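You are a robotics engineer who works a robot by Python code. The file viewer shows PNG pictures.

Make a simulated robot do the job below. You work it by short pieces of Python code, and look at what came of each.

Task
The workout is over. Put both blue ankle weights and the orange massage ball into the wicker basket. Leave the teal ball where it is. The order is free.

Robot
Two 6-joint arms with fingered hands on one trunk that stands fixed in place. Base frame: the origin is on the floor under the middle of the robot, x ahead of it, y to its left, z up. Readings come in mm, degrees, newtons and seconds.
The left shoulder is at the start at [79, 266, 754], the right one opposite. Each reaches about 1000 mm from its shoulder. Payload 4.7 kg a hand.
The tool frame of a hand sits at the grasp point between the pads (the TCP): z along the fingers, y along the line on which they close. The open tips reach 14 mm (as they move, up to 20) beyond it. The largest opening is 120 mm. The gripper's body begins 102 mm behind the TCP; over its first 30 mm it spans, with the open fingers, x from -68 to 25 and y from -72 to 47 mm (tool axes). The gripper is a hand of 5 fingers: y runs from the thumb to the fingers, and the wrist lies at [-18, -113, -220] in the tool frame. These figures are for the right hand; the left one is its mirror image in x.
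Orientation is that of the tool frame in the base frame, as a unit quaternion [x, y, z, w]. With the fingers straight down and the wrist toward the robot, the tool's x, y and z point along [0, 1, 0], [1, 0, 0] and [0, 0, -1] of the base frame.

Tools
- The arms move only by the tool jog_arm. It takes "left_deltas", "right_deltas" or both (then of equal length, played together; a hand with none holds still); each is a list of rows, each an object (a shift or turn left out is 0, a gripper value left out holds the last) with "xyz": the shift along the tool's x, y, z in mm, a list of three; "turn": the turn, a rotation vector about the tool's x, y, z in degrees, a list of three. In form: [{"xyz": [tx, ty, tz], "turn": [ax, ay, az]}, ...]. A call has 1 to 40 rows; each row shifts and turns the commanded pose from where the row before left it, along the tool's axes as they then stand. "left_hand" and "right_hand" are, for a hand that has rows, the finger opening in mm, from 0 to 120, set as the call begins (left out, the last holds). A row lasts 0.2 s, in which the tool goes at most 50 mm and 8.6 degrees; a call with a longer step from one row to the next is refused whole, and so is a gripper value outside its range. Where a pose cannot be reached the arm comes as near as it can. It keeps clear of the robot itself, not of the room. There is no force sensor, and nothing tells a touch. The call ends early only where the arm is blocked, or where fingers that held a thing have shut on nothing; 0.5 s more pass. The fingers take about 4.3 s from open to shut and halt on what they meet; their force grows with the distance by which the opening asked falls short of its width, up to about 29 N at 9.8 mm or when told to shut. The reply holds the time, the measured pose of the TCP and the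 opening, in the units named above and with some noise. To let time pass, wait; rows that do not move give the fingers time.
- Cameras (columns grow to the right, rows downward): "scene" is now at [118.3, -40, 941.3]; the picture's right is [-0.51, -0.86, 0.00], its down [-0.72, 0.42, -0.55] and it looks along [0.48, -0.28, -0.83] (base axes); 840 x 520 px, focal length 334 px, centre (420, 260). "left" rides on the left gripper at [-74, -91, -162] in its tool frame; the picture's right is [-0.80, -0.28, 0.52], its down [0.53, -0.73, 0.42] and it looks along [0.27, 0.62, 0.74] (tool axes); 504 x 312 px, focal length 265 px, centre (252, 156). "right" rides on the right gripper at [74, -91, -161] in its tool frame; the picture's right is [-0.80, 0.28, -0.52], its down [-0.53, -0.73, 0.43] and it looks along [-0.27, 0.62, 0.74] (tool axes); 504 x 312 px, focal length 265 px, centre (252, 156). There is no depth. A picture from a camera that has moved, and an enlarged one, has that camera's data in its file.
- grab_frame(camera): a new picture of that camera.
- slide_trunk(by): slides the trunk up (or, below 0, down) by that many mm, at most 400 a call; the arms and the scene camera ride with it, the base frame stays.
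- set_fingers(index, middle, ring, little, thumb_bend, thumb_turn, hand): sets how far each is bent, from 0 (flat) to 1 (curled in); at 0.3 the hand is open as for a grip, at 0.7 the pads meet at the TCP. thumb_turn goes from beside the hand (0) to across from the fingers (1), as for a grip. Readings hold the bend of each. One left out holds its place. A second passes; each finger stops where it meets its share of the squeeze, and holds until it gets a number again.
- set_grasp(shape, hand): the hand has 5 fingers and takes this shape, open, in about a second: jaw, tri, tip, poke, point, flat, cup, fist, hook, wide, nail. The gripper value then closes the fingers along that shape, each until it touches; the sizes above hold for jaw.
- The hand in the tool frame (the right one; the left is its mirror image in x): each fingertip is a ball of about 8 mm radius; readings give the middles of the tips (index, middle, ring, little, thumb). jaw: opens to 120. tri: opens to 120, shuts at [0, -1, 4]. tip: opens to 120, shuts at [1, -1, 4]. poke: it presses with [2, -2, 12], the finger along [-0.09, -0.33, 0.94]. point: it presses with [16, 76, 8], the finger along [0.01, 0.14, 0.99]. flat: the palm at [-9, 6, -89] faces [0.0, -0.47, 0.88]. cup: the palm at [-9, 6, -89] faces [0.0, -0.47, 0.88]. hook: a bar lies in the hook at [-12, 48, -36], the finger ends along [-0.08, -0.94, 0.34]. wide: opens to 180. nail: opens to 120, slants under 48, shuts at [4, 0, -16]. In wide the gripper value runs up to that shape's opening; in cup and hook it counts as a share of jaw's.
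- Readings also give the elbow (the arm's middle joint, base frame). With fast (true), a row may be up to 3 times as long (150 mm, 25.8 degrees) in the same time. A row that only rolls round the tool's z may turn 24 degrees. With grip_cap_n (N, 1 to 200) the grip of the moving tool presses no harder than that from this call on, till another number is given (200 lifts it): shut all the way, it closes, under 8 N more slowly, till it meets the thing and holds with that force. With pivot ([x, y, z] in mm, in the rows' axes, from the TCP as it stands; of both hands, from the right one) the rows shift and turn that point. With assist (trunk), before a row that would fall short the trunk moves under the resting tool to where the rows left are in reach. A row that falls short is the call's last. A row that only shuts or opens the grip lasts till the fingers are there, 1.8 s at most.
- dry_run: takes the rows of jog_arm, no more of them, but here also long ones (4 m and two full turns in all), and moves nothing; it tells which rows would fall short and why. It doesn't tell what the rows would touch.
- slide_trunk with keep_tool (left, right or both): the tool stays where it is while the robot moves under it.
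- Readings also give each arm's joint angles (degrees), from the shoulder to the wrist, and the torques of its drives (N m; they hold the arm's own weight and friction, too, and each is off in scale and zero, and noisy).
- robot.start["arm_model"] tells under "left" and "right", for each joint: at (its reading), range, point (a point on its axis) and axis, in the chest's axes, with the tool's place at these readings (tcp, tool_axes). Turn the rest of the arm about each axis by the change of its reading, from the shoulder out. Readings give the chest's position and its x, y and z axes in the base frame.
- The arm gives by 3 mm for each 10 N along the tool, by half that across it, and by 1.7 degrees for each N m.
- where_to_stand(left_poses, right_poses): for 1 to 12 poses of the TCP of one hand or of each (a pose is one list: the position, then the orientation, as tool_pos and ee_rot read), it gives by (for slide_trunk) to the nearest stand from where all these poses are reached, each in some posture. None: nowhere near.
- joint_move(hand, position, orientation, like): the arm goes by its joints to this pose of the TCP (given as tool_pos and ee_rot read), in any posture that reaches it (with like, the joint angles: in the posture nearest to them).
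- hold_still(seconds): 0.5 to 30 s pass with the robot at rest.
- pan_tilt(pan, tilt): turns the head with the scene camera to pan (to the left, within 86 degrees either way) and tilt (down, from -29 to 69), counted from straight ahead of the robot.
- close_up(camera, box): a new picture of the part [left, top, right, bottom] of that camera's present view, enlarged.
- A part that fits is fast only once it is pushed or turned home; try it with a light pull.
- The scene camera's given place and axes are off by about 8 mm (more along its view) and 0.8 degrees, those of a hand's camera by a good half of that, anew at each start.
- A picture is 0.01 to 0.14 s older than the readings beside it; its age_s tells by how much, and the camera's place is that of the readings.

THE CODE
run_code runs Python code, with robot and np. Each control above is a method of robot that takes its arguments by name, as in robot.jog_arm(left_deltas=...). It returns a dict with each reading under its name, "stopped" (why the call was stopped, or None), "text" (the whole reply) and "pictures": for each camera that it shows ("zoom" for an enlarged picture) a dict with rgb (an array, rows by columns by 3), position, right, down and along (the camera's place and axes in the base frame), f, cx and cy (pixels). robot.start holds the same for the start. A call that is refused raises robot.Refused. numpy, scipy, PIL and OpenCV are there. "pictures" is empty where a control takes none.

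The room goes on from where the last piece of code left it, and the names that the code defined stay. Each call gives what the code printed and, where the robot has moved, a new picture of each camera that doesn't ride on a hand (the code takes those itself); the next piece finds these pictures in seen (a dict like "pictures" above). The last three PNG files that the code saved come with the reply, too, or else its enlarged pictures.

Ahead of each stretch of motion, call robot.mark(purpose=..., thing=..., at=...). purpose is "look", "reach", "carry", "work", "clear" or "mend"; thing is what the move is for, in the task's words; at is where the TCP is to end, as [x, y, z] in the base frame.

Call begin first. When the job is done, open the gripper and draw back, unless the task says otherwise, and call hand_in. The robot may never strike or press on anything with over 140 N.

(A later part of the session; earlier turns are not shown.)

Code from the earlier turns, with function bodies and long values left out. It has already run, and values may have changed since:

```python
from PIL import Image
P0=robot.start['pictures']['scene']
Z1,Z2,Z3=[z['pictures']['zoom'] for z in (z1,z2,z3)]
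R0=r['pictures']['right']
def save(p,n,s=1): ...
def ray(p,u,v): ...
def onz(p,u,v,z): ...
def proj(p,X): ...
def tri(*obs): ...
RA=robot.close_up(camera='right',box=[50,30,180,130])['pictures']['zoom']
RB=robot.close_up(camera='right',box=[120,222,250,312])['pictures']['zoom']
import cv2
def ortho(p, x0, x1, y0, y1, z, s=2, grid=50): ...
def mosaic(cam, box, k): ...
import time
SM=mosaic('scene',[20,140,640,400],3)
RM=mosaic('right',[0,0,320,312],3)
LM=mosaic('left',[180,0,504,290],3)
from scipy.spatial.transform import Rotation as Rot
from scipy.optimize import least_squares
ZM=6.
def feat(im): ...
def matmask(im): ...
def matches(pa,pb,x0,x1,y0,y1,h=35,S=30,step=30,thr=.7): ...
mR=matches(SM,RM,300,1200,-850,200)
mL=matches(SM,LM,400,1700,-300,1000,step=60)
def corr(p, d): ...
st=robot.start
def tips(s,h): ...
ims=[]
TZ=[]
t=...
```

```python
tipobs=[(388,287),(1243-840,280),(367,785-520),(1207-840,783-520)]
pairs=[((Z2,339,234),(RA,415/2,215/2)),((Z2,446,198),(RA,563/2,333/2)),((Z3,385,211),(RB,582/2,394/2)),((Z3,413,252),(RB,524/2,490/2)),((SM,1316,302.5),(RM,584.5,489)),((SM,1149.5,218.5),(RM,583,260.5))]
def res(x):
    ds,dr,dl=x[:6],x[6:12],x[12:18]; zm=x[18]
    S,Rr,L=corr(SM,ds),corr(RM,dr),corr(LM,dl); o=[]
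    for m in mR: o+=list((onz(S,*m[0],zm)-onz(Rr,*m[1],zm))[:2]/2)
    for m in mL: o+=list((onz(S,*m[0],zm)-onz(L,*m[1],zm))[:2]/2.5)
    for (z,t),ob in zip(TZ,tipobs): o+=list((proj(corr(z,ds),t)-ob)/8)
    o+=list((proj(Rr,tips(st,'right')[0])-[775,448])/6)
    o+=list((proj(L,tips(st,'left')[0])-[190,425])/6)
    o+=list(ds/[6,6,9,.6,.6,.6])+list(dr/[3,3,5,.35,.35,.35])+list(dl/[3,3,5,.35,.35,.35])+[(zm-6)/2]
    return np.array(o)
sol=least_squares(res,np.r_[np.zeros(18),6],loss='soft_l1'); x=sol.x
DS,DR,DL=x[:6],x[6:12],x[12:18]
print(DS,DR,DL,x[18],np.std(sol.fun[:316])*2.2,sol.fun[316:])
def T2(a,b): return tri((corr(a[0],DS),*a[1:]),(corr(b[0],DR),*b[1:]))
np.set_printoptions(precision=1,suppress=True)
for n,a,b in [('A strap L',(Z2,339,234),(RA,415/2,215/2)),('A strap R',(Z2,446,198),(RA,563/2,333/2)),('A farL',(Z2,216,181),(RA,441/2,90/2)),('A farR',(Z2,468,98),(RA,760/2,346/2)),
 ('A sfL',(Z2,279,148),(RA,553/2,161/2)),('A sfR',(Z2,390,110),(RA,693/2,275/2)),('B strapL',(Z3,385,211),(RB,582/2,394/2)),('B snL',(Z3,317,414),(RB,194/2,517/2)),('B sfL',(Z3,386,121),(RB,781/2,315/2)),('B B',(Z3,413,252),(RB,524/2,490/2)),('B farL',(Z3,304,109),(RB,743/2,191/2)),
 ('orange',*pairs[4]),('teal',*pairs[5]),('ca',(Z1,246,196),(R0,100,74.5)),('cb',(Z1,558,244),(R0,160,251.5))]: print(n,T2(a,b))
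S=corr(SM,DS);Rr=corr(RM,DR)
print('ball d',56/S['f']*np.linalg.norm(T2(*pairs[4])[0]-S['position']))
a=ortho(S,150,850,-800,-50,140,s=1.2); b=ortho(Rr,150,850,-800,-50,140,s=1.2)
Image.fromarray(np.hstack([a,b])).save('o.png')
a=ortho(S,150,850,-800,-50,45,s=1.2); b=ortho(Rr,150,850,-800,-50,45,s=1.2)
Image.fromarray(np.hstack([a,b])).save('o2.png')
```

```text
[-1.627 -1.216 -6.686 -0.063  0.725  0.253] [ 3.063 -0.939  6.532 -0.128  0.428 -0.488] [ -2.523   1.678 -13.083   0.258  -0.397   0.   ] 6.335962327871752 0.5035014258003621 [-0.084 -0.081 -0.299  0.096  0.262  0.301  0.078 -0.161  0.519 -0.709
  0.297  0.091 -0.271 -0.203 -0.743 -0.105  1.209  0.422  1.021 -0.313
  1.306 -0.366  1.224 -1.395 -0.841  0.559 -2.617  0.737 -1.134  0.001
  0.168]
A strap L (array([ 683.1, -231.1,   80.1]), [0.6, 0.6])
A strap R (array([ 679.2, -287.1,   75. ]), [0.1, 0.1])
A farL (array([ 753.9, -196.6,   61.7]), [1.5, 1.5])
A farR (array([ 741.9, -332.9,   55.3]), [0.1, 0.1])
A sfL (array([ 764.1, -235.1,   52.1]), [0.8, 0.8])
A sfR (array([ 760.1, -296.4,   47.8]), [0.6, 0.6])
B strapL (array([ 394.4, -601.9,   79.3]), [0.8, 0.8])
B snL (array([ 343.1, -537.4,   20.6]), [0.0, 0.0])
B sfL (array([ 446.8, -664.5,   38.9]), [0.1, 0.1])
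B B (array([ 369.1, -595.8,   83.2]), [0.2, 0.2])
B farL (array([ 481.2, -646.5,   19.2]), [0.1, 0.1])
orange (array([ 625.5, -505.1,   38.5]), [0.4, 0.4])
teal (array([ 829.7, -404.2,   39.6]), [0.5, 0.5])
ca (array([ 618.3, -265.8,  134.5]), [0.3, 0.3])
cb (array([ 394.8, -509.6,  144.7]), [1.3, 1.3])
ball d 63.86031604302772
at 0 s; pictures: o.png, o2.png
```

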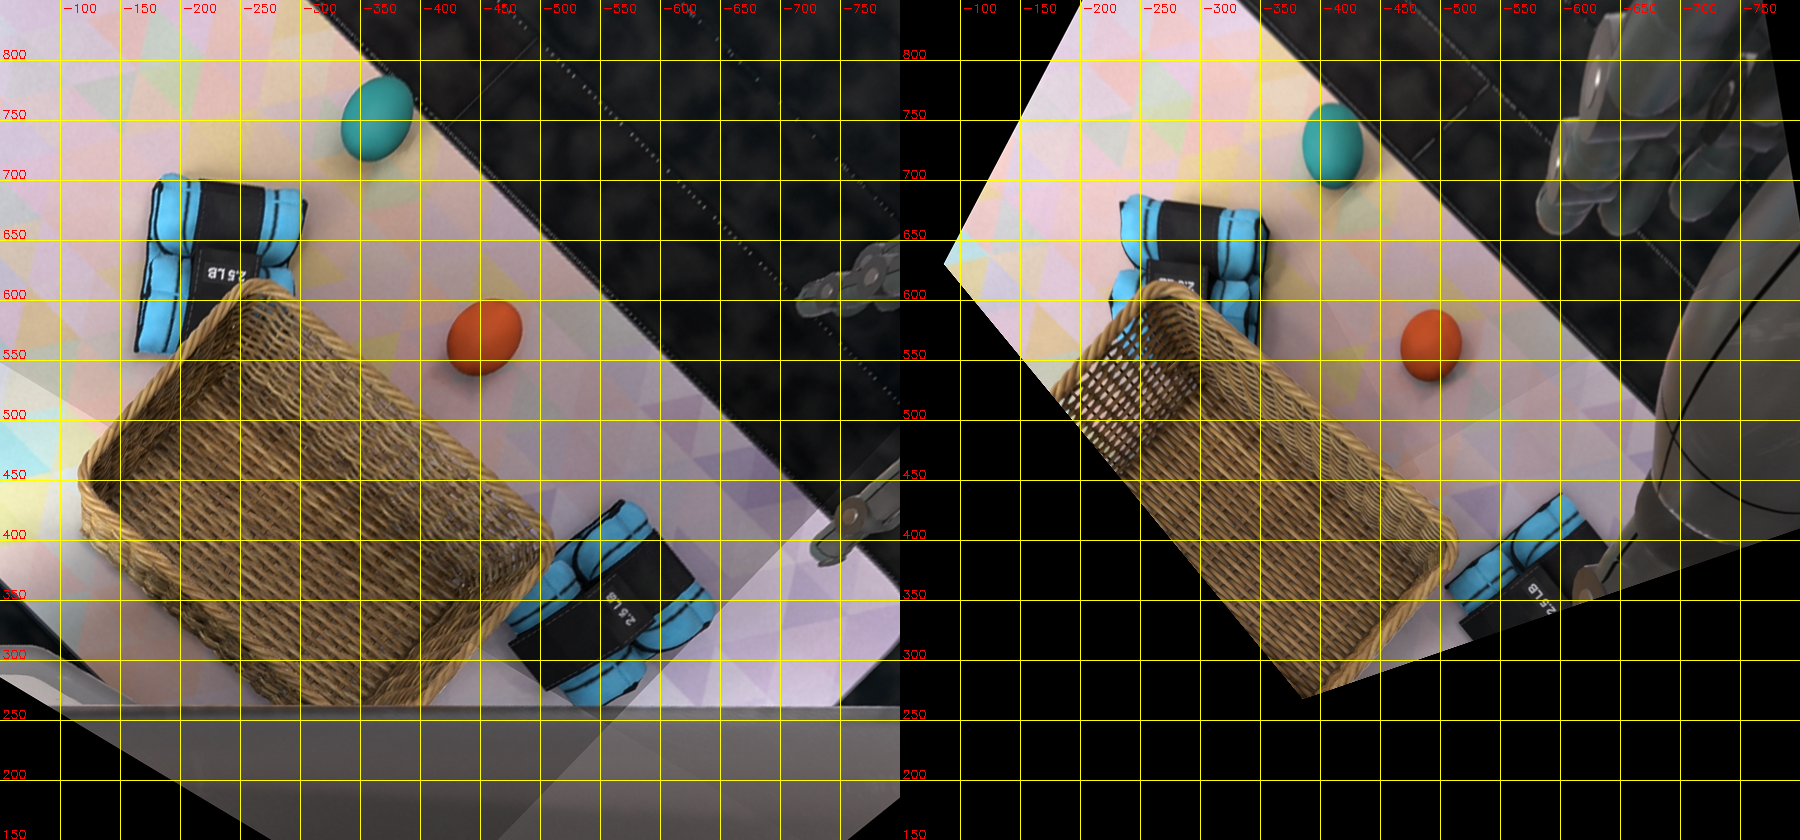

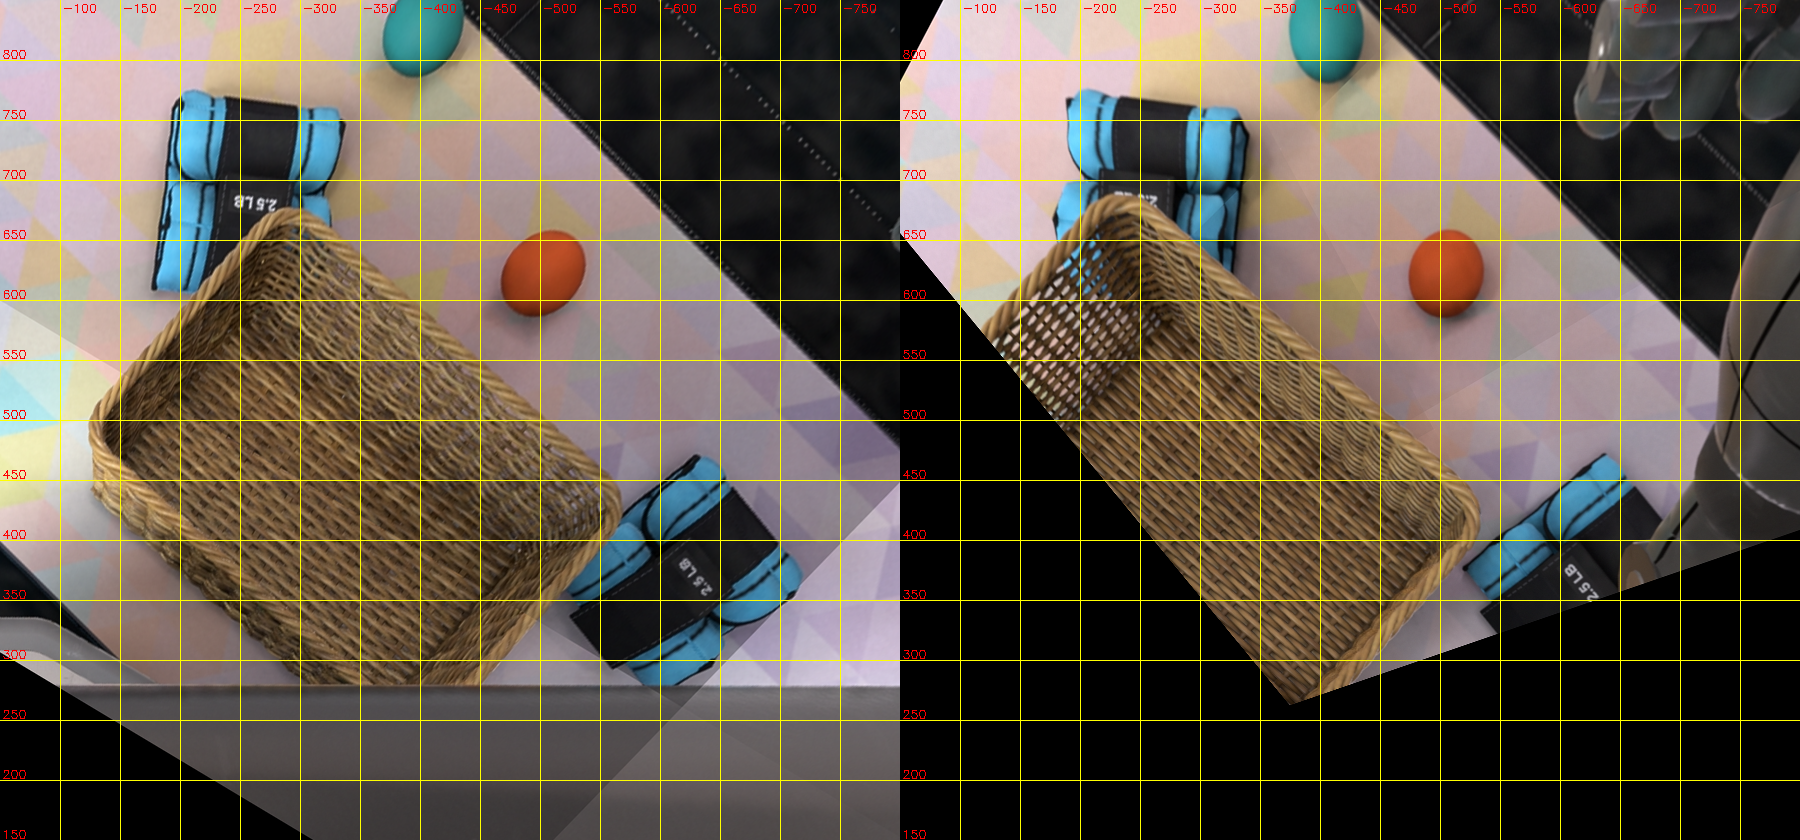

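```python
Rt=Rot.from_quat(st['right_ee_rot']);pt=np.array(st['right_tool_pos'])
for n,a,b in [('DIP',(TZ[2][0],376,243),(RM,780,415)),('PIP',(TZ[2][0],439,178),(RM,833,379)),('thIP',(TZ[3][0],346,183),(RM,630,928))]:
    X,e=T2(a,b);print(n,Rt.inv().apply(X-pt),e)
zb=robot.close_up(camera='scene',box=[365,250,525,365])['pictures']['zoom']; ZB=corr(zb,DS)
save(zb,'zb.png',2)
def orthoR(p,c,yaw,hu,hv,z,s=2,grid=20):
    # u right along yaw, v up (left of yaw)
    eu=np.array([np.cos(np.radians(yaw)),np.sin(np.radians(yaw)),0]);ev=np.array([-eu[1],eu[0],0])
    U,V=np.meshgrid(np.arange(-hu,hu,1/s),np.arange(hv,-hv,-1/s))
    D=np.array([c[0],c[1],z])+U[...,None]*eu+V[...,None]*ev-p['position']
    a=D@p['along']; u=p['cx']+p['f']*(D@p['right'])/a; v=p['cy']+p['f']*(D@p['down'])/a
    im=cv2.remap(np.asarray(p['rgb']).astype('uint8'),u.astype('f4')-.5,v.astype('f4')-.5,cv2.INTER_CUBIC)
    im=np.clip((im/255.)**.75*255,0,255).astype('uint8'); g=im.copy()
    for k in range(-(hu//grid)*grid,hu,grid):
        cc=int((k+hu)*s);cv2.line(g,(cc,0),(cc,im.shape[0]),(255,255,255),1)
    for k in range(-(hv//grid)*grid,hv,grid):
        r=int((hv-k)*s);cv2.line(g,(0,r),(im.shape[1],r),(255,255,255),1)
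    im=cv2.addWeighted(im,.7,g,.3,0)
    for k in range(-(hu//grid)*grid,hu,grid): cv2.putText(im,str(k),(int((k+hu)*s)-8,12),0,.35,(255,0,0),1)
    for k in range(-(hv//grid)*grid,hv,grid): cv2.putText(im,str(k),(0,int((hv-k)*s)+3),0,.35,(255,0,0),1)
    return im
BC=np.array([425,-312.]);BY=-132.5
Image.fromarray(np.vstack([np.hstack([orthoR(p,BC,BY,220,160,z) for p in (ZB,Rr)]) for z in (138,16)])).save('o.png')
```

```text
DIP [ 15.6  62.2 -12.8] [0.3, 0.3]
PIP [ 17.9  52.1 -42. ] [0.3, 0.3]
thIP [ 12.3 -62.7 -22.8] [0.2, 0.2]
at 0 s; pictures: zb.png, o.png
```

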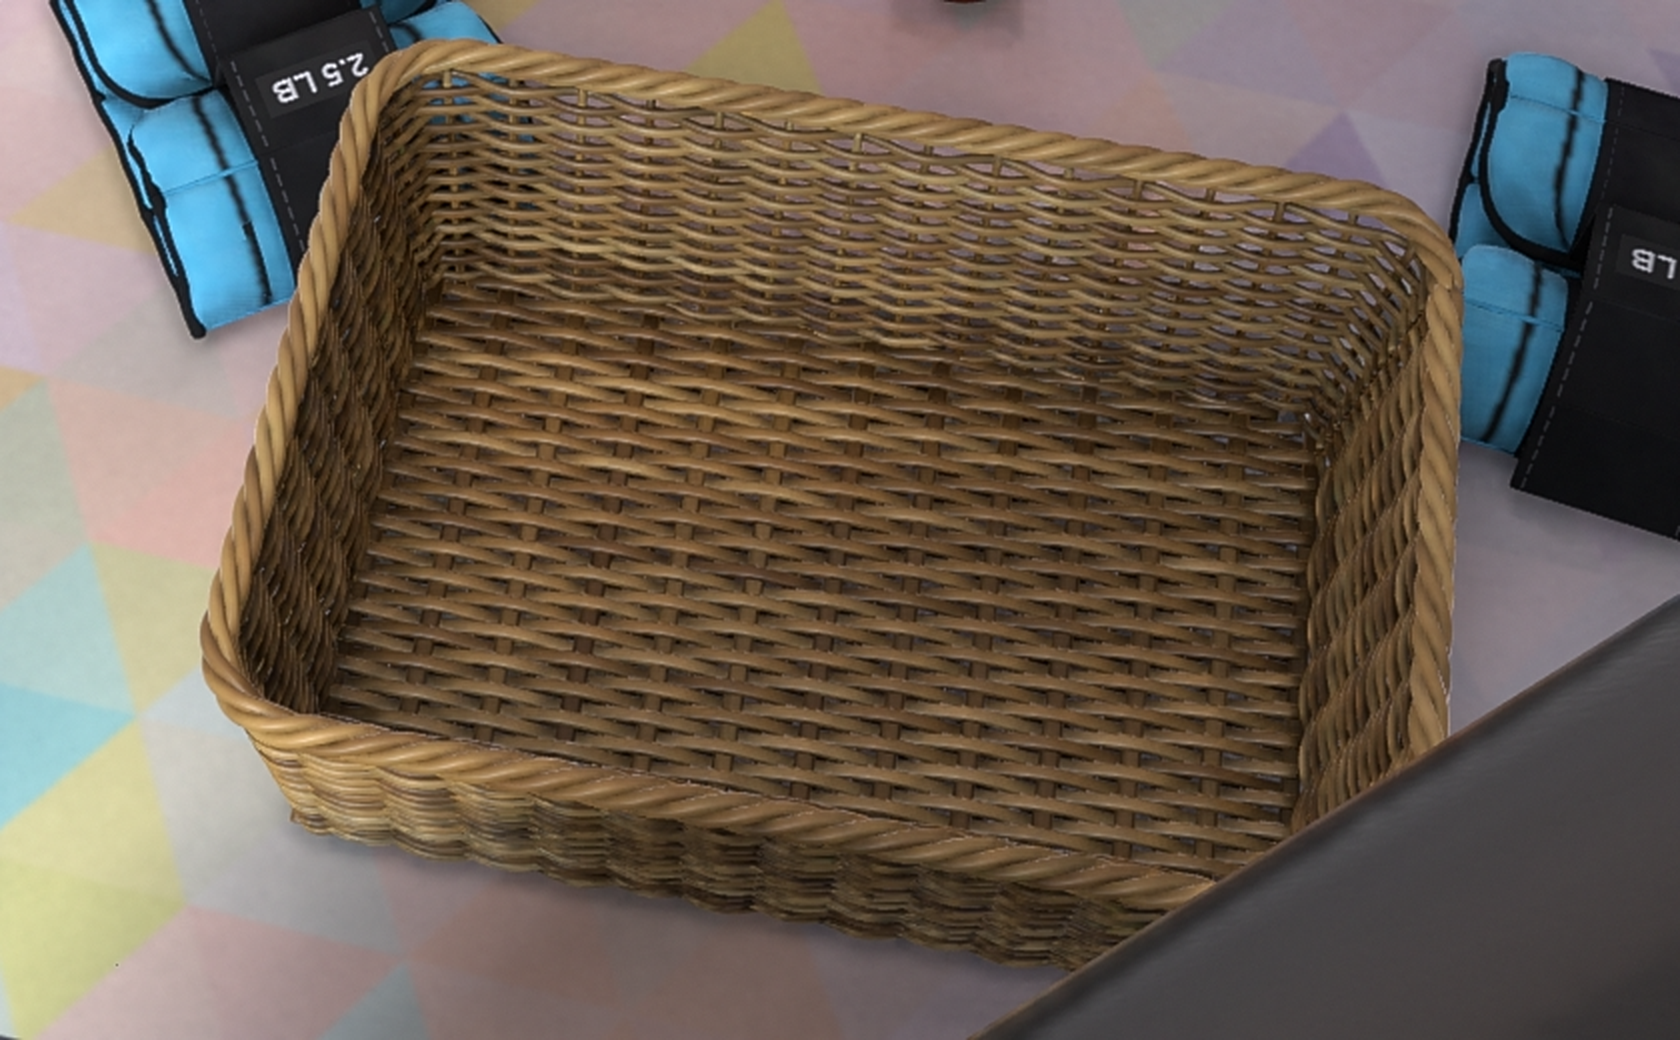

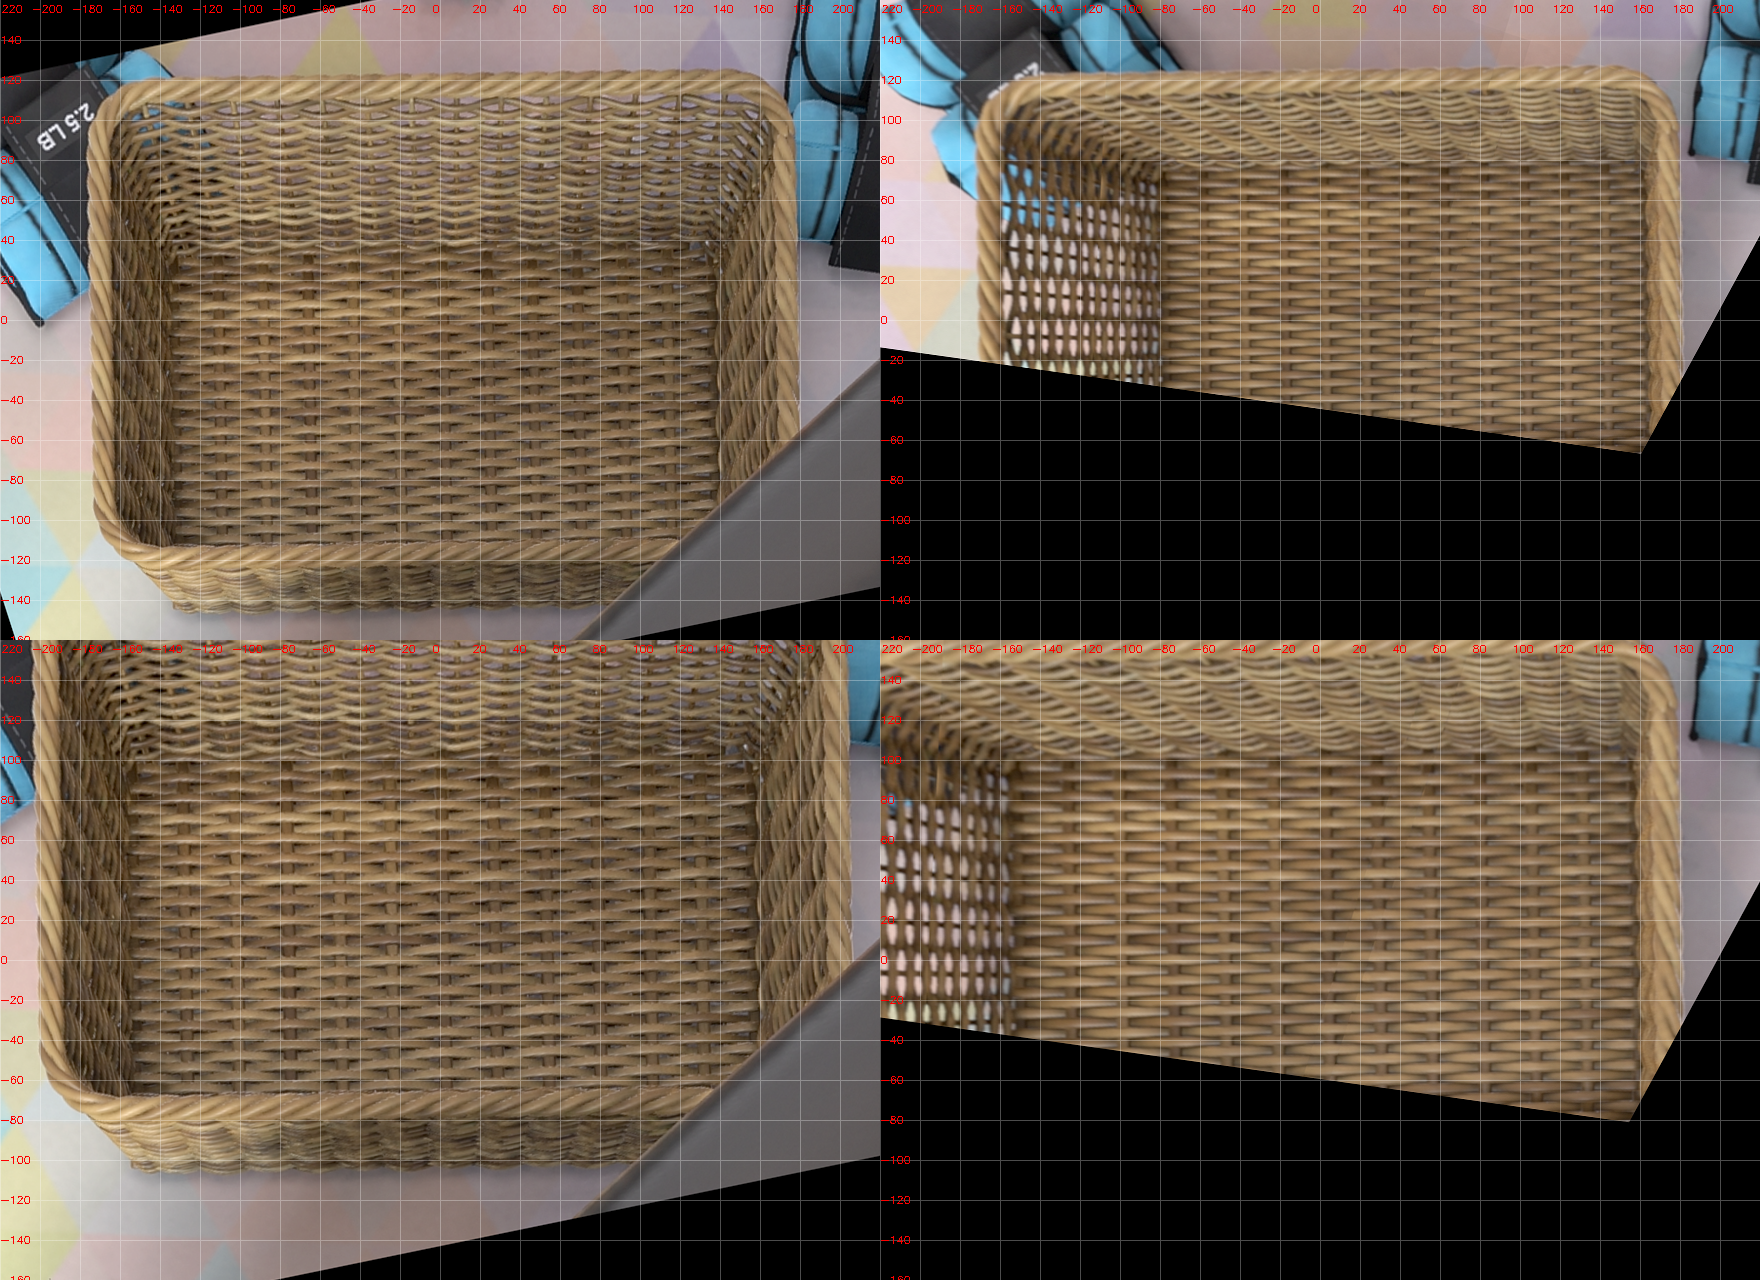

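```python
AC=np.array([688,-258.]);AY=-5;BCn=np.array([375,-618.]);BYw=-51
rows=[]
for z in (20,55):
    rows.append(np.hstack([orthoR(corr(Z2,DS),AC,AY,110,110,z),orthoR(corr(RA,DR),AC,AY,110,110,z),orthoR(corr(Z3,DS),BCn,BYw,110,110,z),orthoR(corr(RB,DR),BCn,BYw,110,110,z)]))
Image.fromarray(np.vstack(rows)).save('o.png')
q=robot.close_up(camera='right',box=[100,70,175,120])['pictures']['zoom'];save(q,'q.png',2)
q=robot.close_up(camera='scene',box=[480,0,840,260])['pictures']['zoom'];save(q,'q2.png',1)
Pc=corr(P0,DS)
print('pot',onz(Pc,560,175,0),onz(Pc,575,128,180),'leaf',onz(Pc,510,110,300),onz(Pc,510,110,450),'stand leg',onz(Pc,668,216,0),'base',[onz(Pc,u,v,z) for u,v in((390,383),(425,383)) for z in (50,200,300)])
```

```text
pot [  712.3 -1075.1     0. ] [  757.8 -1107.9   180. ] leaf [ 837.3 -824.7  300. ] [ 670.4 -642.3  450. ] stand leg [  341.8 -1267.7     0. ] base [array([332.7, -85. ,  50. ]), array([296.6, -77. , 200. ]), array([272.5, -71.7, 300. ]), array([ 286.1, -162.7,   50. ]), array([ 257.8, -141.7,  200. ]), array([ 238.9, -127.8,  300. ])]
at 0 s; pictures: o.png, q.png, q2.png
```

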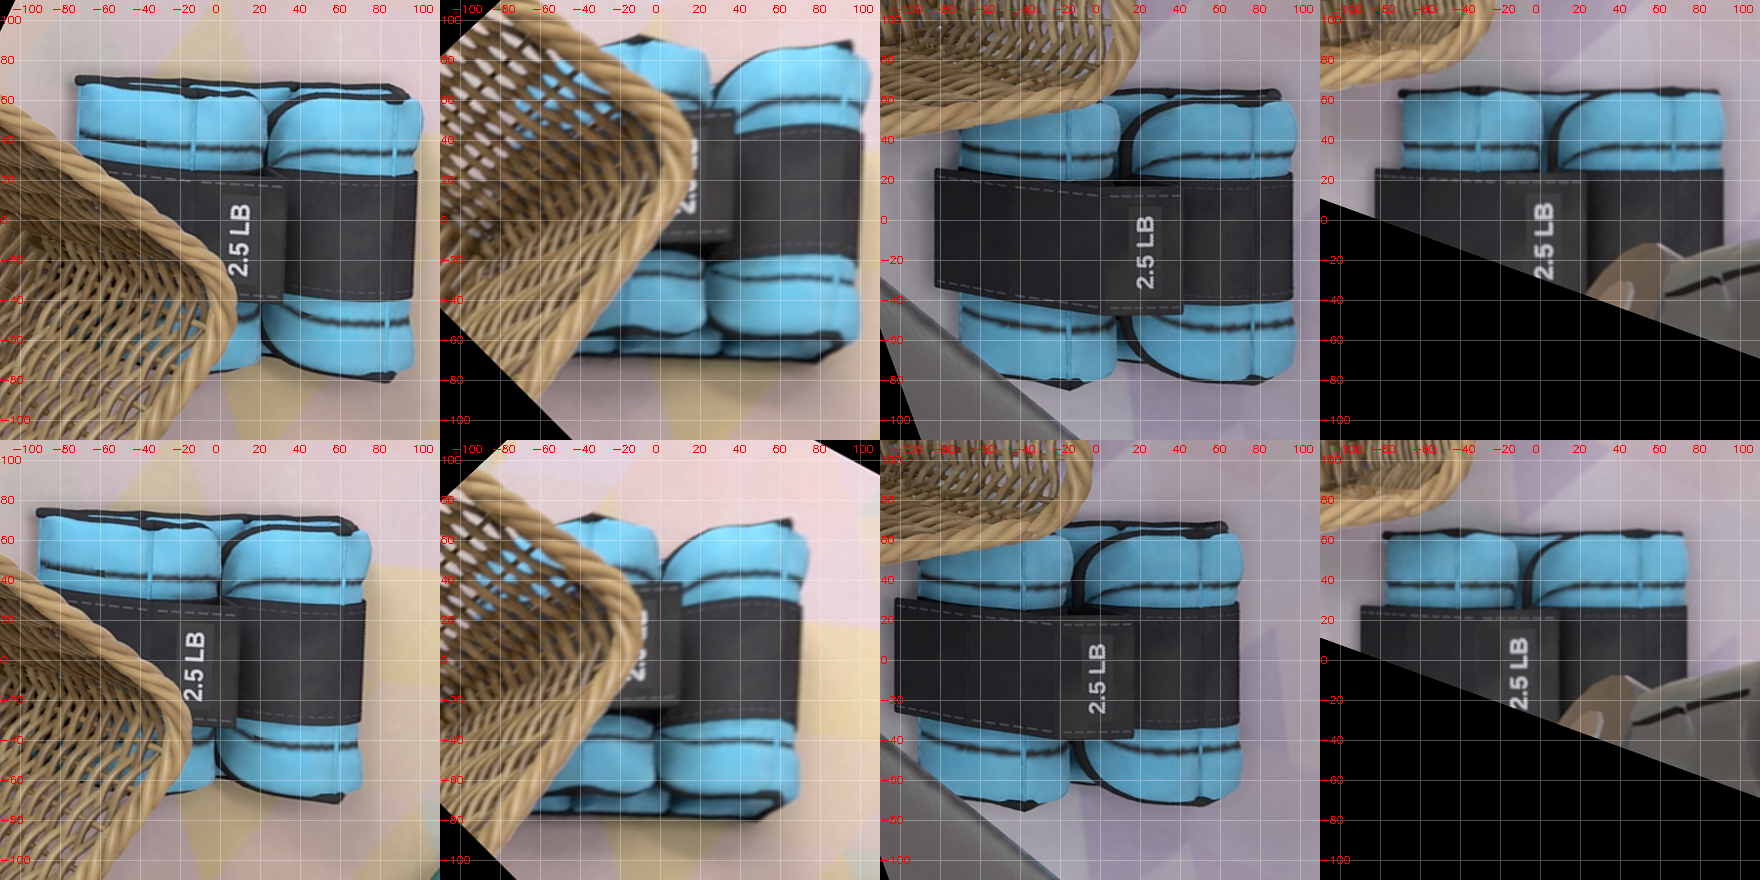

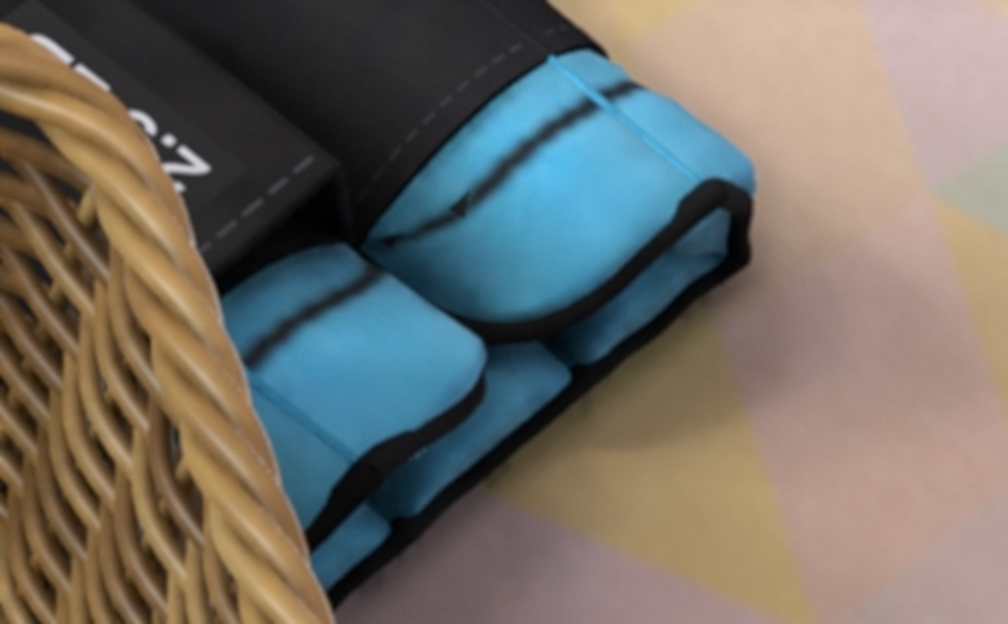

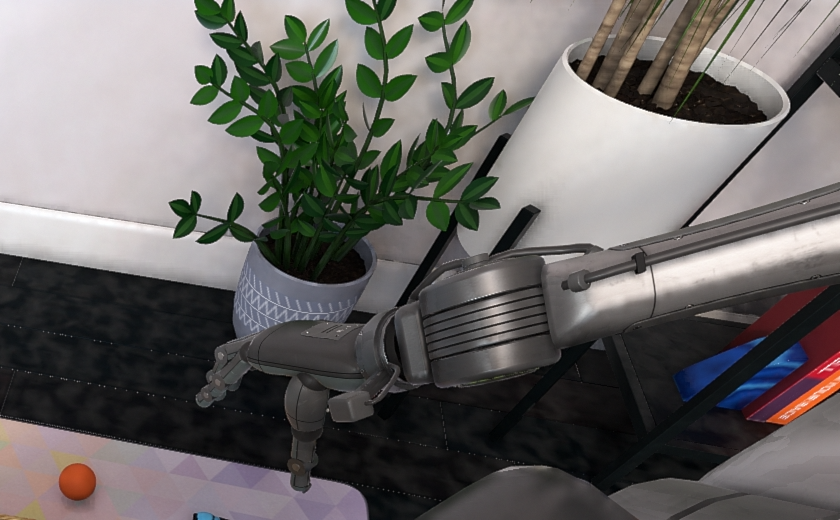

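```python
AM=st['arm_model']['right']
def fk(q):
    R=np.eye(3);t=np.zeros(3);pts=[]
    for i in range(7):
        p=np.array(AM['point'][i]);a=np.array(AM['axis'][i]); pts.append(R@p+t)
        if i==2: continue
        Ri=Rot.from_rotvec(a/np.linalg.norm(a)*np.radians(q[i]-AM['at'][i])).as_matrix()
        t=R@(p-Ri@p)+t;R=R@Ri
    return R@np.array(AM['tcp'])+t,Rot.from_matrix(R@np.array(AM['tool_axes']).T),pts
idx=[0,1,3,4,5,6];lo=np.array(AM['range'])[idx,0];hi=np.array(AM['range'])[idx,1]
def ik(P,R,q0,cz):
    ch=np.array([2,-2,cz])
    def f(x):
        q=np.zeros(7);q[idx]=x;p,r,_=fk(q);return np.r_[p+ch-P,200*(r*R.inv()).as_rotvec()]
    s=least_squares(f,np.clip(np.array(q0)[idx],lo+.01,hi-.01),bounds=(lo,hi));q=np.zeros(7);q[idx]=s.x
    return q,np.linalg.norm(s.fun),fk(q)[2][3]+ch
def ori(psi,ty=0,tx=0):
    c,s=np.cos(np.radians(psi)),np.sin(np.radians(psi))
    return Rot.from_matrix(np.array([[-s,c,0],[c,s,0],[0,0,-1]]).T)*Rot.from_euler('yx',[ty,tx],degrees=True)
BY=-132.
EU=np.array([np.cos(np.radians(BY)),np.sin(np.radians(BY)),0]);EV=np.array([-EU[1],EU[0],0])
def bk(u,v,z): return np.array([BC[0],BC[1],z])+u*EU+v*EV
plan=[('B up',[377,-625,200],39),('B',[377,-625,35],39),('B up',[377,-625,210],39),('over',bk(72,0,210),-42),('in',bk(72,0,45),-42),('over',bk(72,0,210),-42),
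('A up',[694,-258,200],83.5),('A',[694,-258,35],83.5),('A up',[720,-258,210],83.5),('over',bk(-72,0,210),-42),('in',bk(-72,0,55),-42),('over',bk(-72,0,210),-42),('ball',[625,-505,40],-30),('over',bk(0,0,200),-30)]
for cz in (752,650,600,550):
    print(cz);q=st['right_joint angles'];P=np.array(st['right_tool_pos'])+[0,0,cz-752];ps=0
    for n,P1,ps1 in plan:
        em=0
        for a in np.linspace(0,1,7)[1:]:
            q,e,el=ik(P+(np.array(P1)-P)*a,ori(ps+(ps1-ps)*a),q,cz);em=max(em,e)
        P=np.array(P1);ps=ps1;print('  ',n,q,round(em,1),el)
print(robot.where_to_stand(right_poses=[list(map(float,p))+list(ori(a).as_quat()) for n,p,a in plan[1:13]])['text'])
```

```text
752
   B up [-16.6  58.8   0.   85.   96.3 -51.1 -66.2] 0.0 [   4.2 -631.8  536.9]
   B [ -4.   42.2   0.   52.6  94.7 -53.8 -93.1] 0.0 [  74.8 -555.2  435.7]
   B up [-17.2  60.1   0.   86.4  96.9 -50.7 -65.1] 0.0 [   2.4 -636.6  545.6]
   over [-18.    2.4   0.  129.3 -18.9 -82.4  35.8] 0.0 [ -32.8 -283.2  337. ]
   in [-18.8   0.9   0.  100.7 -24.2 -54.7  46.5] 0.0 [ -37.4 -271.7  337.8]
   over [-18.    2.4   0.  129.3 -18.9 -82.4  35.8] 0.0 [ -32.8 -283.2  337. ]
   A up [ 38.1  17.3   0.   50.7  54.2 -85.6 -85.7] 0.0 [ 373.6 -360.8  456.7]
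   A [  45.    12.9    0.     9.8   59.9  -57.1 -114.1] 31.0 [ 410.6 -318.   485. ]
   A up [ 43.3  17.5   0.   42.1  54.7 -83.7 -88.6] 20.6 [ 402.4 -354.   484.7]
   over [ -5.8 -15.7   0.  117.8 -35.9 -79.5  30.6] 0.0 [  64.8 -153.3  340.4]
   in [ -7.  -10.9   0.   92.1 -37.4 -58.3  48.2] 0.0 [  54.5 -187.8  332.6]
   over [ -5.8 -15.7   0.  117.8 -35.9 -79.5  30.6] 0.0 [  64.8 -153.3  340.4]
   ball [ 14.6  20.9   0.   58.3   1.1 -41.6  34.3] 0.0 [ 215.6 -413.9  376.3]
   over [-13.5  -3.7   0.  124.4 -17.8 -77.4  22.8] 0.0 [   4.4 -239.7  330.5]
650
   B up [-23.6  74.3   0.   96.6 106.5 -44.4 -58.5] 0.0 [  -1.6 -676.4  543.4]
   B [-12.6  51.5   0.   75.3  93.7 -52.9 -74.3] 0.0 [  20.6 -601.7  387.3]
   B up [-24.4  76.1   0.   97.5 108.2 -43.3 -58.3] 0.0 [  -0.5 -679.9  557. ]
   over [ -10.4    7.     0.   143.9  -17.1 -104.7   33.3] 0.0 [  23.2 -320.3  228.5]
   in [-19.7   1.3   0.  119.2 -20.3 -71.   38.8] 0.0 [ -44.5 -273.7  237.6]
   over [ -10.4    7.     0.   143.9  -17.1 -104.7   33.3] 0.0 [  23.2 -320.3  228.5]
   A up [ 38.6  20.3   0.   66.7  57.  -96.2 -73. ] 0.0 [ 376.2 -381.   364.4]
   A [ 41.6  15.8   0.   32.9  55.  -76.3 -96.9] 0.0 [ 393.3 -344.4  369.8]
   A up [ 42.9  20.4   0.   59.8  56.8 -95.  -75.3] 0.0 [ 400.1 -374.7  387.6]
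   over [  1.4 -17.    0.  130.7 -38.9 -96.2  21.2] 0.0 [ 113.1 -143.1  243.5]
   in [ -7.4 -14.2   0.  109.9 -35.5 -71.9  36. ] 0.0 [  53.3 -163.7  236. ]
   over [  1.4 -17.    0.  130.7 -38.9 -96.2  21.2] 0.0 [ 113.1 -143.1  243.5]
   ball [ 11.5  25.1   0.   79.7   5.3 -59.9  34.1] 0.0 [ 191.4 -444.6  279.4]
   over [ -6.3  -1.6   0.  138.6 -17.8 -98.4  19.5] 0.0 [  56.6 -256.5  223.2]
600
   B up [-28.9  84.7   0.  100.5 117.3 -38.1 -60. ] 0.0 [   8.8 -690.7  569. ]
   B [-15.8  57.2   0.   83.2  95.6 -51.6 -67.7] 0.0 [   6.8 -625.6  374. ]
   B up [-30.4  87.2   0.  101.2 120.6 -36.4 -61.3] 0.0 [  13.1 -692.2  587.1]
   over [  -2.3    7.2    0.   144.   -21.6 -115.    29.6] 31.5 [  85.5 -322.5  176.6]
   in [-18.6   2.1   0.  127.3 -19.1 -79.9  36.3] 14.6 [ -36.4 -280.5  185.7]
   over [  -2.3    7.2    0.   144.   -21.6 -115.    29.6] 31.5 [  85.5 -322.5  176.6]
   A up [  40.3   21.9    0.    71.8   59.3 -100.4  -67.5] 2.6 [ 385.2 -389.9  327.4]
   A [ 38.4  16.9   0.   47.9  54.2 -83.9 -87.6] 0.0 [ 375.6 -357.9  305.7]
   A up [ 44.4  21.9   0.   65.1  58.8 -99.3 -70. ] 0.0 [ 407.5 -383.   350. ]
   over [   7.3  -16.4    0.   135.8  -41.5 -105.6   16.9] 0.0 [ 151.3 -145.4  198.3]
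   in [ -5.9 -15.6   0.  117.4 -35.8 -79.1  30.9] 0.0 [  63.9 -153.8  188.3]
   over [   7.3  -16.4    0.   135.8  -41.5 -105.6   16.9] 0.0 [ 151.3 -145.4  198.3]
   ball [ 11.5  27.6   0.   87.5   7.5 -67.8  34.8] 0.0 [ 191.  -461.7  237.9]
   over [   0.     0.7    0.   144.   -18.2 -110.6   18.7] 2.6 [ 103.9 -273.7  174.1]
550
   B up [-42.  102.5   0.  103.1 -29.4  26.7  98.3] 12.9 [  55.8 -686.5  637.3]
   B [-18.9  63.8   0.   89.8 -81.1  49.4 117.6] 0.0 [  -1.  -649.1  368.9]
   B up [-49.1 110.2   0.  102.5  -6.3  25.2  79.3] 2.9 [  90.9 -675.6  675.3]
   over [   1.1   41.     0.   144.    28.9 -115.    67.3] 67.4 [ 111.5 -547.9  229.7]
   in [-16.1   3.6   0.  134.9 -18.2 -89.9  34.5] 46.3 [ -18.6 -293.2  132.4]
   over [   4.6   -4.3    0.   144.   -44.3 -115.    13. ] 62.0 [ 137.4 -234.9  129.1]
   A up [  42.7   23.7    0.    75.6   62.  -104.   -62.4] 27.6 [ 397.3 -398.2  295. ]
   A [ 37.7  18.3   0.   57.6  54.8 -89.8 -80.7] 0.0 [ 371.3 -368.5  255.1]
   A up [  46.7   23.6    0.    68.9   61.2 -103.1  -65. ] 0.0 [ 418.  -390.5  317.3]
   over [  14.4  -15.3    0.   140.   -45.4 -115.    12.1] 7.3 [ 197.5 -150.1  158.3]
   in [ -3.2 -16.6   0.  124.1 -36.9 -86.8  26.2] 0.0 [  82.5 -146.5  140.5]
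   over [  14.4  -15.3    0.   140.   -45.4 -115.    12.1] 1.2 [ 197.5 -150.1  158.3]
   ball [ 12.3  30.5   0.   94.1  10.1 -75.1  35.8] 2.6 [ 196.3 -480.1  200.1]
   over [   6.9   -4.3    0.   144.   -30.1 -115.    10.3] 31.6 [ 153.7 -234.3  132. ]
by: None
at 0 s; pictures: scene
```

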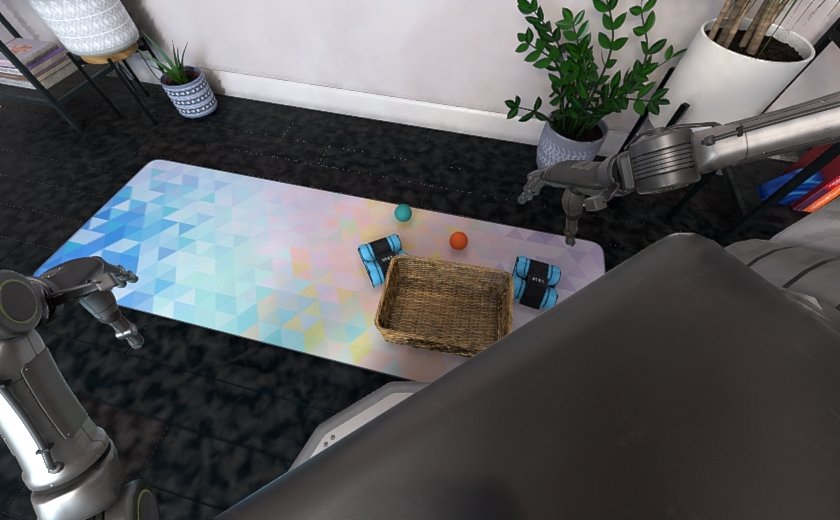

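```python
def wts(L): return robot.where_to_stand(right_poses=[list(map(float,p))+list((ori(a) if np.isscalar(a) else a).as_quat()) for p,a in L])['text']
for u in (72,-72):
    for ps in (-132,-42,-25,48,120,138):
        out=[]
        for cz in (752,680):
            q=[0,40,0,80,80,-70,-70] if ps>0 else [-10,0,0,110,-20,-70,35]
            for z in (45,190):
                q,e,el=ik(bk(u,0,z),ori(ps),q,cz);out.append((q.round(),round(e)))
        print(u,ps,wts([(bk(u,0,45),ps)]),wts([(bk(u,0,190),ps)]),wts([(bk(u,0,45),ps),(bk(u,0,190),ps)]));[print('     ',o) for o in out]
print('A',wts([([694,-258,35],83.5)]),wts([([694,-258,35],83.5),([720,-258,200],83.5)]),wts([([694,-258,35],-96.5),([720,-258,200],-96.5)]))
```

```text
72 -132 by: 0.0 by: 200.0 by: None
      (array([   2.,    0.,    0.,   83.,  -27., -109.,  129.]), 0)
      (array([  -4.,   -7.,    0.,  111.,  -47., -115.,  110.]), 43)
      (array([  -1.,   -1.,    0.,   98.,  -34., -115.,  121.]), 17)
      (array([  -4.,  -13.,    0.,  121.,  -61., -115.,   98.]), 61)
72 -42 by: 100.0 by: 0.0 by: 100.0
      (array([-19.,   1.,   0., 101., -24., -55.,  46.]), 0)
      (array([-19.,   2.,   0., 126., -19., -79.,  37.]), 0)
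      (array([-20.,   1.,   0., 114., -21., -66.,  41.]), 0)
      (array([-15.,   4.,   0., 137., -18., -93.,  34.]), 0)
72 -25 by: 100.0 by: 0.0 by: 100.0
      (array([-20.,   5.,   0., 101., -10., -48.,  27.]), 0)
      (array([-21.,   9.,   0., 127.,  -6., -73.,  25.]), 0)
      (array([-21.,   6.,   0., 115.,  -8., -60.,  25.]), 0)
      (array([-17.,  12.,   0., 138.,  -3., -87.,  26.]), 0)
72 48 by: 0.0 by: 0.0 by: 0.0
      (array([-13.,  22.,   0.,  90.,  57., -58., -65.]), 0)
      (array([-15.,  32.,   0., 115.,  56., -68., -42.]), 0)
      (array([-15.,  26.,   0., 104.,  55., -64., -54.]), 0)
      (array([-14.,  40.,   0., 125.,  59., -71., -31.]), 0)
72 120 by: -100.0 by: 0.0 by: -200.0
      (array([   4.,   21.,    0.,   74.,   51., -100., -125.]), 0)
      (array([   3.,   28.,    0.,   99.,   65., -113., -104.]), 0)
      (array([   2.,   24.,    0.,   88.,   57., -108., -115.]), 0)
      (array([   4.,   34.,    0.,  108.,   76., -115.,  -93.]), 3)
72 138 by: 0.0 by: 100.0 by: None
      (array([   7.,   18.,    0.,   72.,   42., -109., -140.]), 0)
      (array([   2.,   28.,    0.,  100.,   63., -115., -119.]), 31)
      (array([   4.,   21.,    0.,   87.,   50., -115., -131.]), 10)
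      (array([   2.,   35.,    0.,  110.,   76., -115., -108.]), 38)
-72 -132 by: 0.0 by: 100.0 by: None
      (array([  17.,   -7.,    0.,   63.,  -30., -108.,  138.]), 0)
      (array([   9.,  -15.,    0.,   95.,  -52., -115.,  118.]), 42)
      (array([  13.,   -9.,    0.,   79.,  -37., -115.,  129.]), 15)
      (array([   8.,  -21.,    0.,  106.,  -65., -115.,  106.]), 59)
-72 -42 by: 100.0 by: 200.0 by: None
      (array([ -7., -11.,   0.,  90., -38., -57.,  50.]), 0)
      (array([ -7., -15.,   0., 115., -36., -77.,  33.]), 0)
      (array([ -8., -13.,   0., 103., -36., -66.,  40.]), 0)
      (array([ -3., -17.,   0., 125., -37., -88.,  26.]), 0)
-72 -25 by: 100.0 by: 100.0 by: 100.0
      (array([ -9.,  -7.,   0.,  93., -24., -51.,  29.]), 0)
      (array([ -8., -10.,   0., 117., -22., -74.,  17.]), 0)
      (array([ -9.,  -9.,   0., 106., -22., -62.,  22.]), 0)
      (array([ -4., -11.,   0., 127., -22., -87.,  13.]), 0)
-72 48 by: -100.0 by: 0.0 by: 0.0
      (array([ -2.,  10.,   0.,  85.,  41., -62., -59.]), 0)
      (array([ -2.,  14.,   0., 110.,  40., -80., -41.]), 0)
      (array([ -3.,  11.,   0.,  99.,  39., -71., -50.]), 0)
      (array([  1.,  18.,   0., 120.,  42., -89., -32.]), 0)
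-72 120 by: -100.0 by: 100.0 by: None
      (array([  17.,   11.,    0.,   62.,   43.,  -98., -121.]), 0)
      (array([  15.,   14.,    0.,   89.,   53., -115., -102.]), 5)
      (array([  15.,   12.,    0.,   77.,   46., -108., -112.]), 0)
      (array([  15.,   19.,    0.,  100.,   65., -115.,  -91.]), 24)
-72 138 by: 0.0 by: 100.0 by: None
      (array([  21.,    9.,    0.,   57.,   35., -104., -137.]), 0)
      (array([  15.,   14.,    0.,   87.,   51., -115., -118.]), 41)
      (array([  18.,   10.,    0.,   73.,   39., -115., -129.]), 5)
      (array([  14.,   20.,    0.,   99.,   66., -115., -106.]), 61)
A by: None by: None by: None
at 0 s; pictures: scene
```

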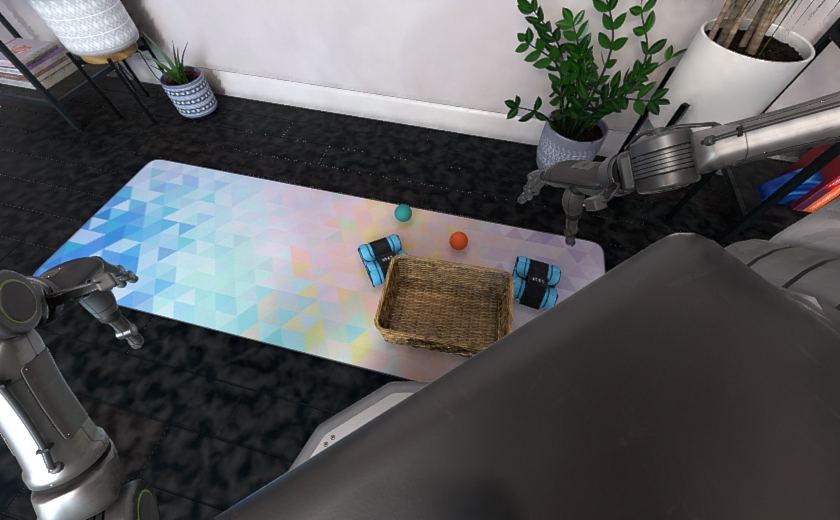

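```python
cur=dict(P=np.array(st['right_tool_pos'],float),R=Rot.from_quat(st['right_ee_rot']))
def torows(poses,P=None,R=None):
    P=cur['P'] if P is None else P;R=cur['R'] if R is None else R;rows=[]
    for p,r in poses:
        r=ori(r) if np.isscalar(r) else r;p=np.array(p,float)
        rows.append(dict(xyz=[float(a) for a in R.inv().apply(p-P)],turn=[float(a) for a in (R.inv()*r).as_rotvec(degrees=True)]));P,R=p,r
    return rows
def dry(poses):
    try: r=robot.dry_run(right_deltas=torows(poses));return r['text']
    except robot.Refused as e: return 'REFUSED '+str(e)
print(1,dry([([377,-625,200],39),([377,-625,30],39),([377,-625,190],39),(bk(72,0,190),-42),(bk(72,0,45),-42)]))
print(2,dry([([694,-258,200],83.5),([694,-258,100],83.5),([694,-258,35],83.5)]))
print(3,dry([([694,-258,200],83.5),([694,-258,50],83.5)]))
print(4,dry([(bk(-72,0,190),-42),(bk(-72,0,120),-42),(bk(-72,0,55),-42)]))
print(5,dry([(bk(-72,0,190),90),(bk(-72,0,190),138),(bk(-72,0,120),138),(bk(-72,0,55),138)]))
print(6,dry([(bk(-72,0,190),48),(bk(-72,0,45),48)]))
for z in (35,45,60,100):print(z,wts([([694,-258,z],83.5)]),wts([([377,-625,z],39)]))
```

```text
1 right hand would fall short: row 5 (row 5: the arm would meet the robot's body; short by 38.0 mm and 0.0 degrees; the last pose is in reach with the trunk moved by 50.0 mm; with assist the robot looks for a place from which the rows are in reach)
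right fingertips at the last pose, as now bent (base frame): [[434.0, -405.0, 43.0], [420.0, -420.0, 42.0], [408.0, -436.0, 47.0], [394.0, -448.0, 69.0], [327.0, -319.0, 44.0]]
2 right hand would fall short: row 2, 3 (row 2: the arm is stretched; short by 7.0 mm and 0.0 degrees; the last pose is in reach with the trunk moved by -200.0 mm; with assist the robot looks for a place from which the rows are in reach)
right fingertips at the last pose, as now bent (base frame): [[696.0, -189.0, 34.0], [716.0, -192.0, 33.0], [736.0, -193.0, 38.0], [754.0, -197.0, 60.0], [688.0, -326.0, 35.0]]
3 right hand would fall short: row 2 (row 2: the arm is stretched; short by 57.0 mm and 0.0 degrees; the last pose is in reach with the trunk moved by -200.0 mm; with assist the robot looks for a place from which the rows are in reach)
right fingertips at the last pose, as now bent (base frame): [[696.0, -189.0, 49.0], [716.0, -192.0, 48.0], [736.0, -193.0, 53.0], [754.0, -197.0, 75.0], [688.0, -326.0, 50.0]]
4 right hand would fall short: row 1, 2, 3 (row 1: the arm would meet the robot's body; short by 41.0 mm and 5.0 degrees; the last pose is in reach with the trunk moved by 50.0 mm; with assist the robot looks for a place from which the rows are in reach)
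right fingertips at the last pose, as now bent (base frame): [[530.0, -298.0, 53.0], [517.0, -313.0, 52.0], [504.0, -329.0, 57.0], [490.0, -341.0, 79.0], [423.0, -212.0, 54.0]]
5 right hand would fall short: row 2, 3 (row 2: joint 5 at its end (1 is at the shoulder); short by 1.0 mm and 20.0 degrees; another posture of the arm reaches the last pose; with assist the robot looks for a place from which the rows are in reach)
right fingertips at the last pose, as now bent (base frame): [[420.0, -218.0, 53.0], [433.0, -203.0, 52.0], [446.0, -188.0, 57.0], [459.0, -175.0, 79.0], [526.0, -304.0, 54.0]]
6 every row is in reach
right fingertips at the last pose, as now bent (base frame): [[515.0, -203.0, 43.0], [530.0, -216.0, 42.0], [545.0, -229.0, 47.0], [557.0, -243.0, 69.0], [429.0, -309.0, 44.0]]
35 by: None by: -200.0
45 by: -200.0 by: -200.0
60 by: -200.0 by: -200.0
100 by: -200.0 by: -100.0
at 0 s; pictures: scene
```

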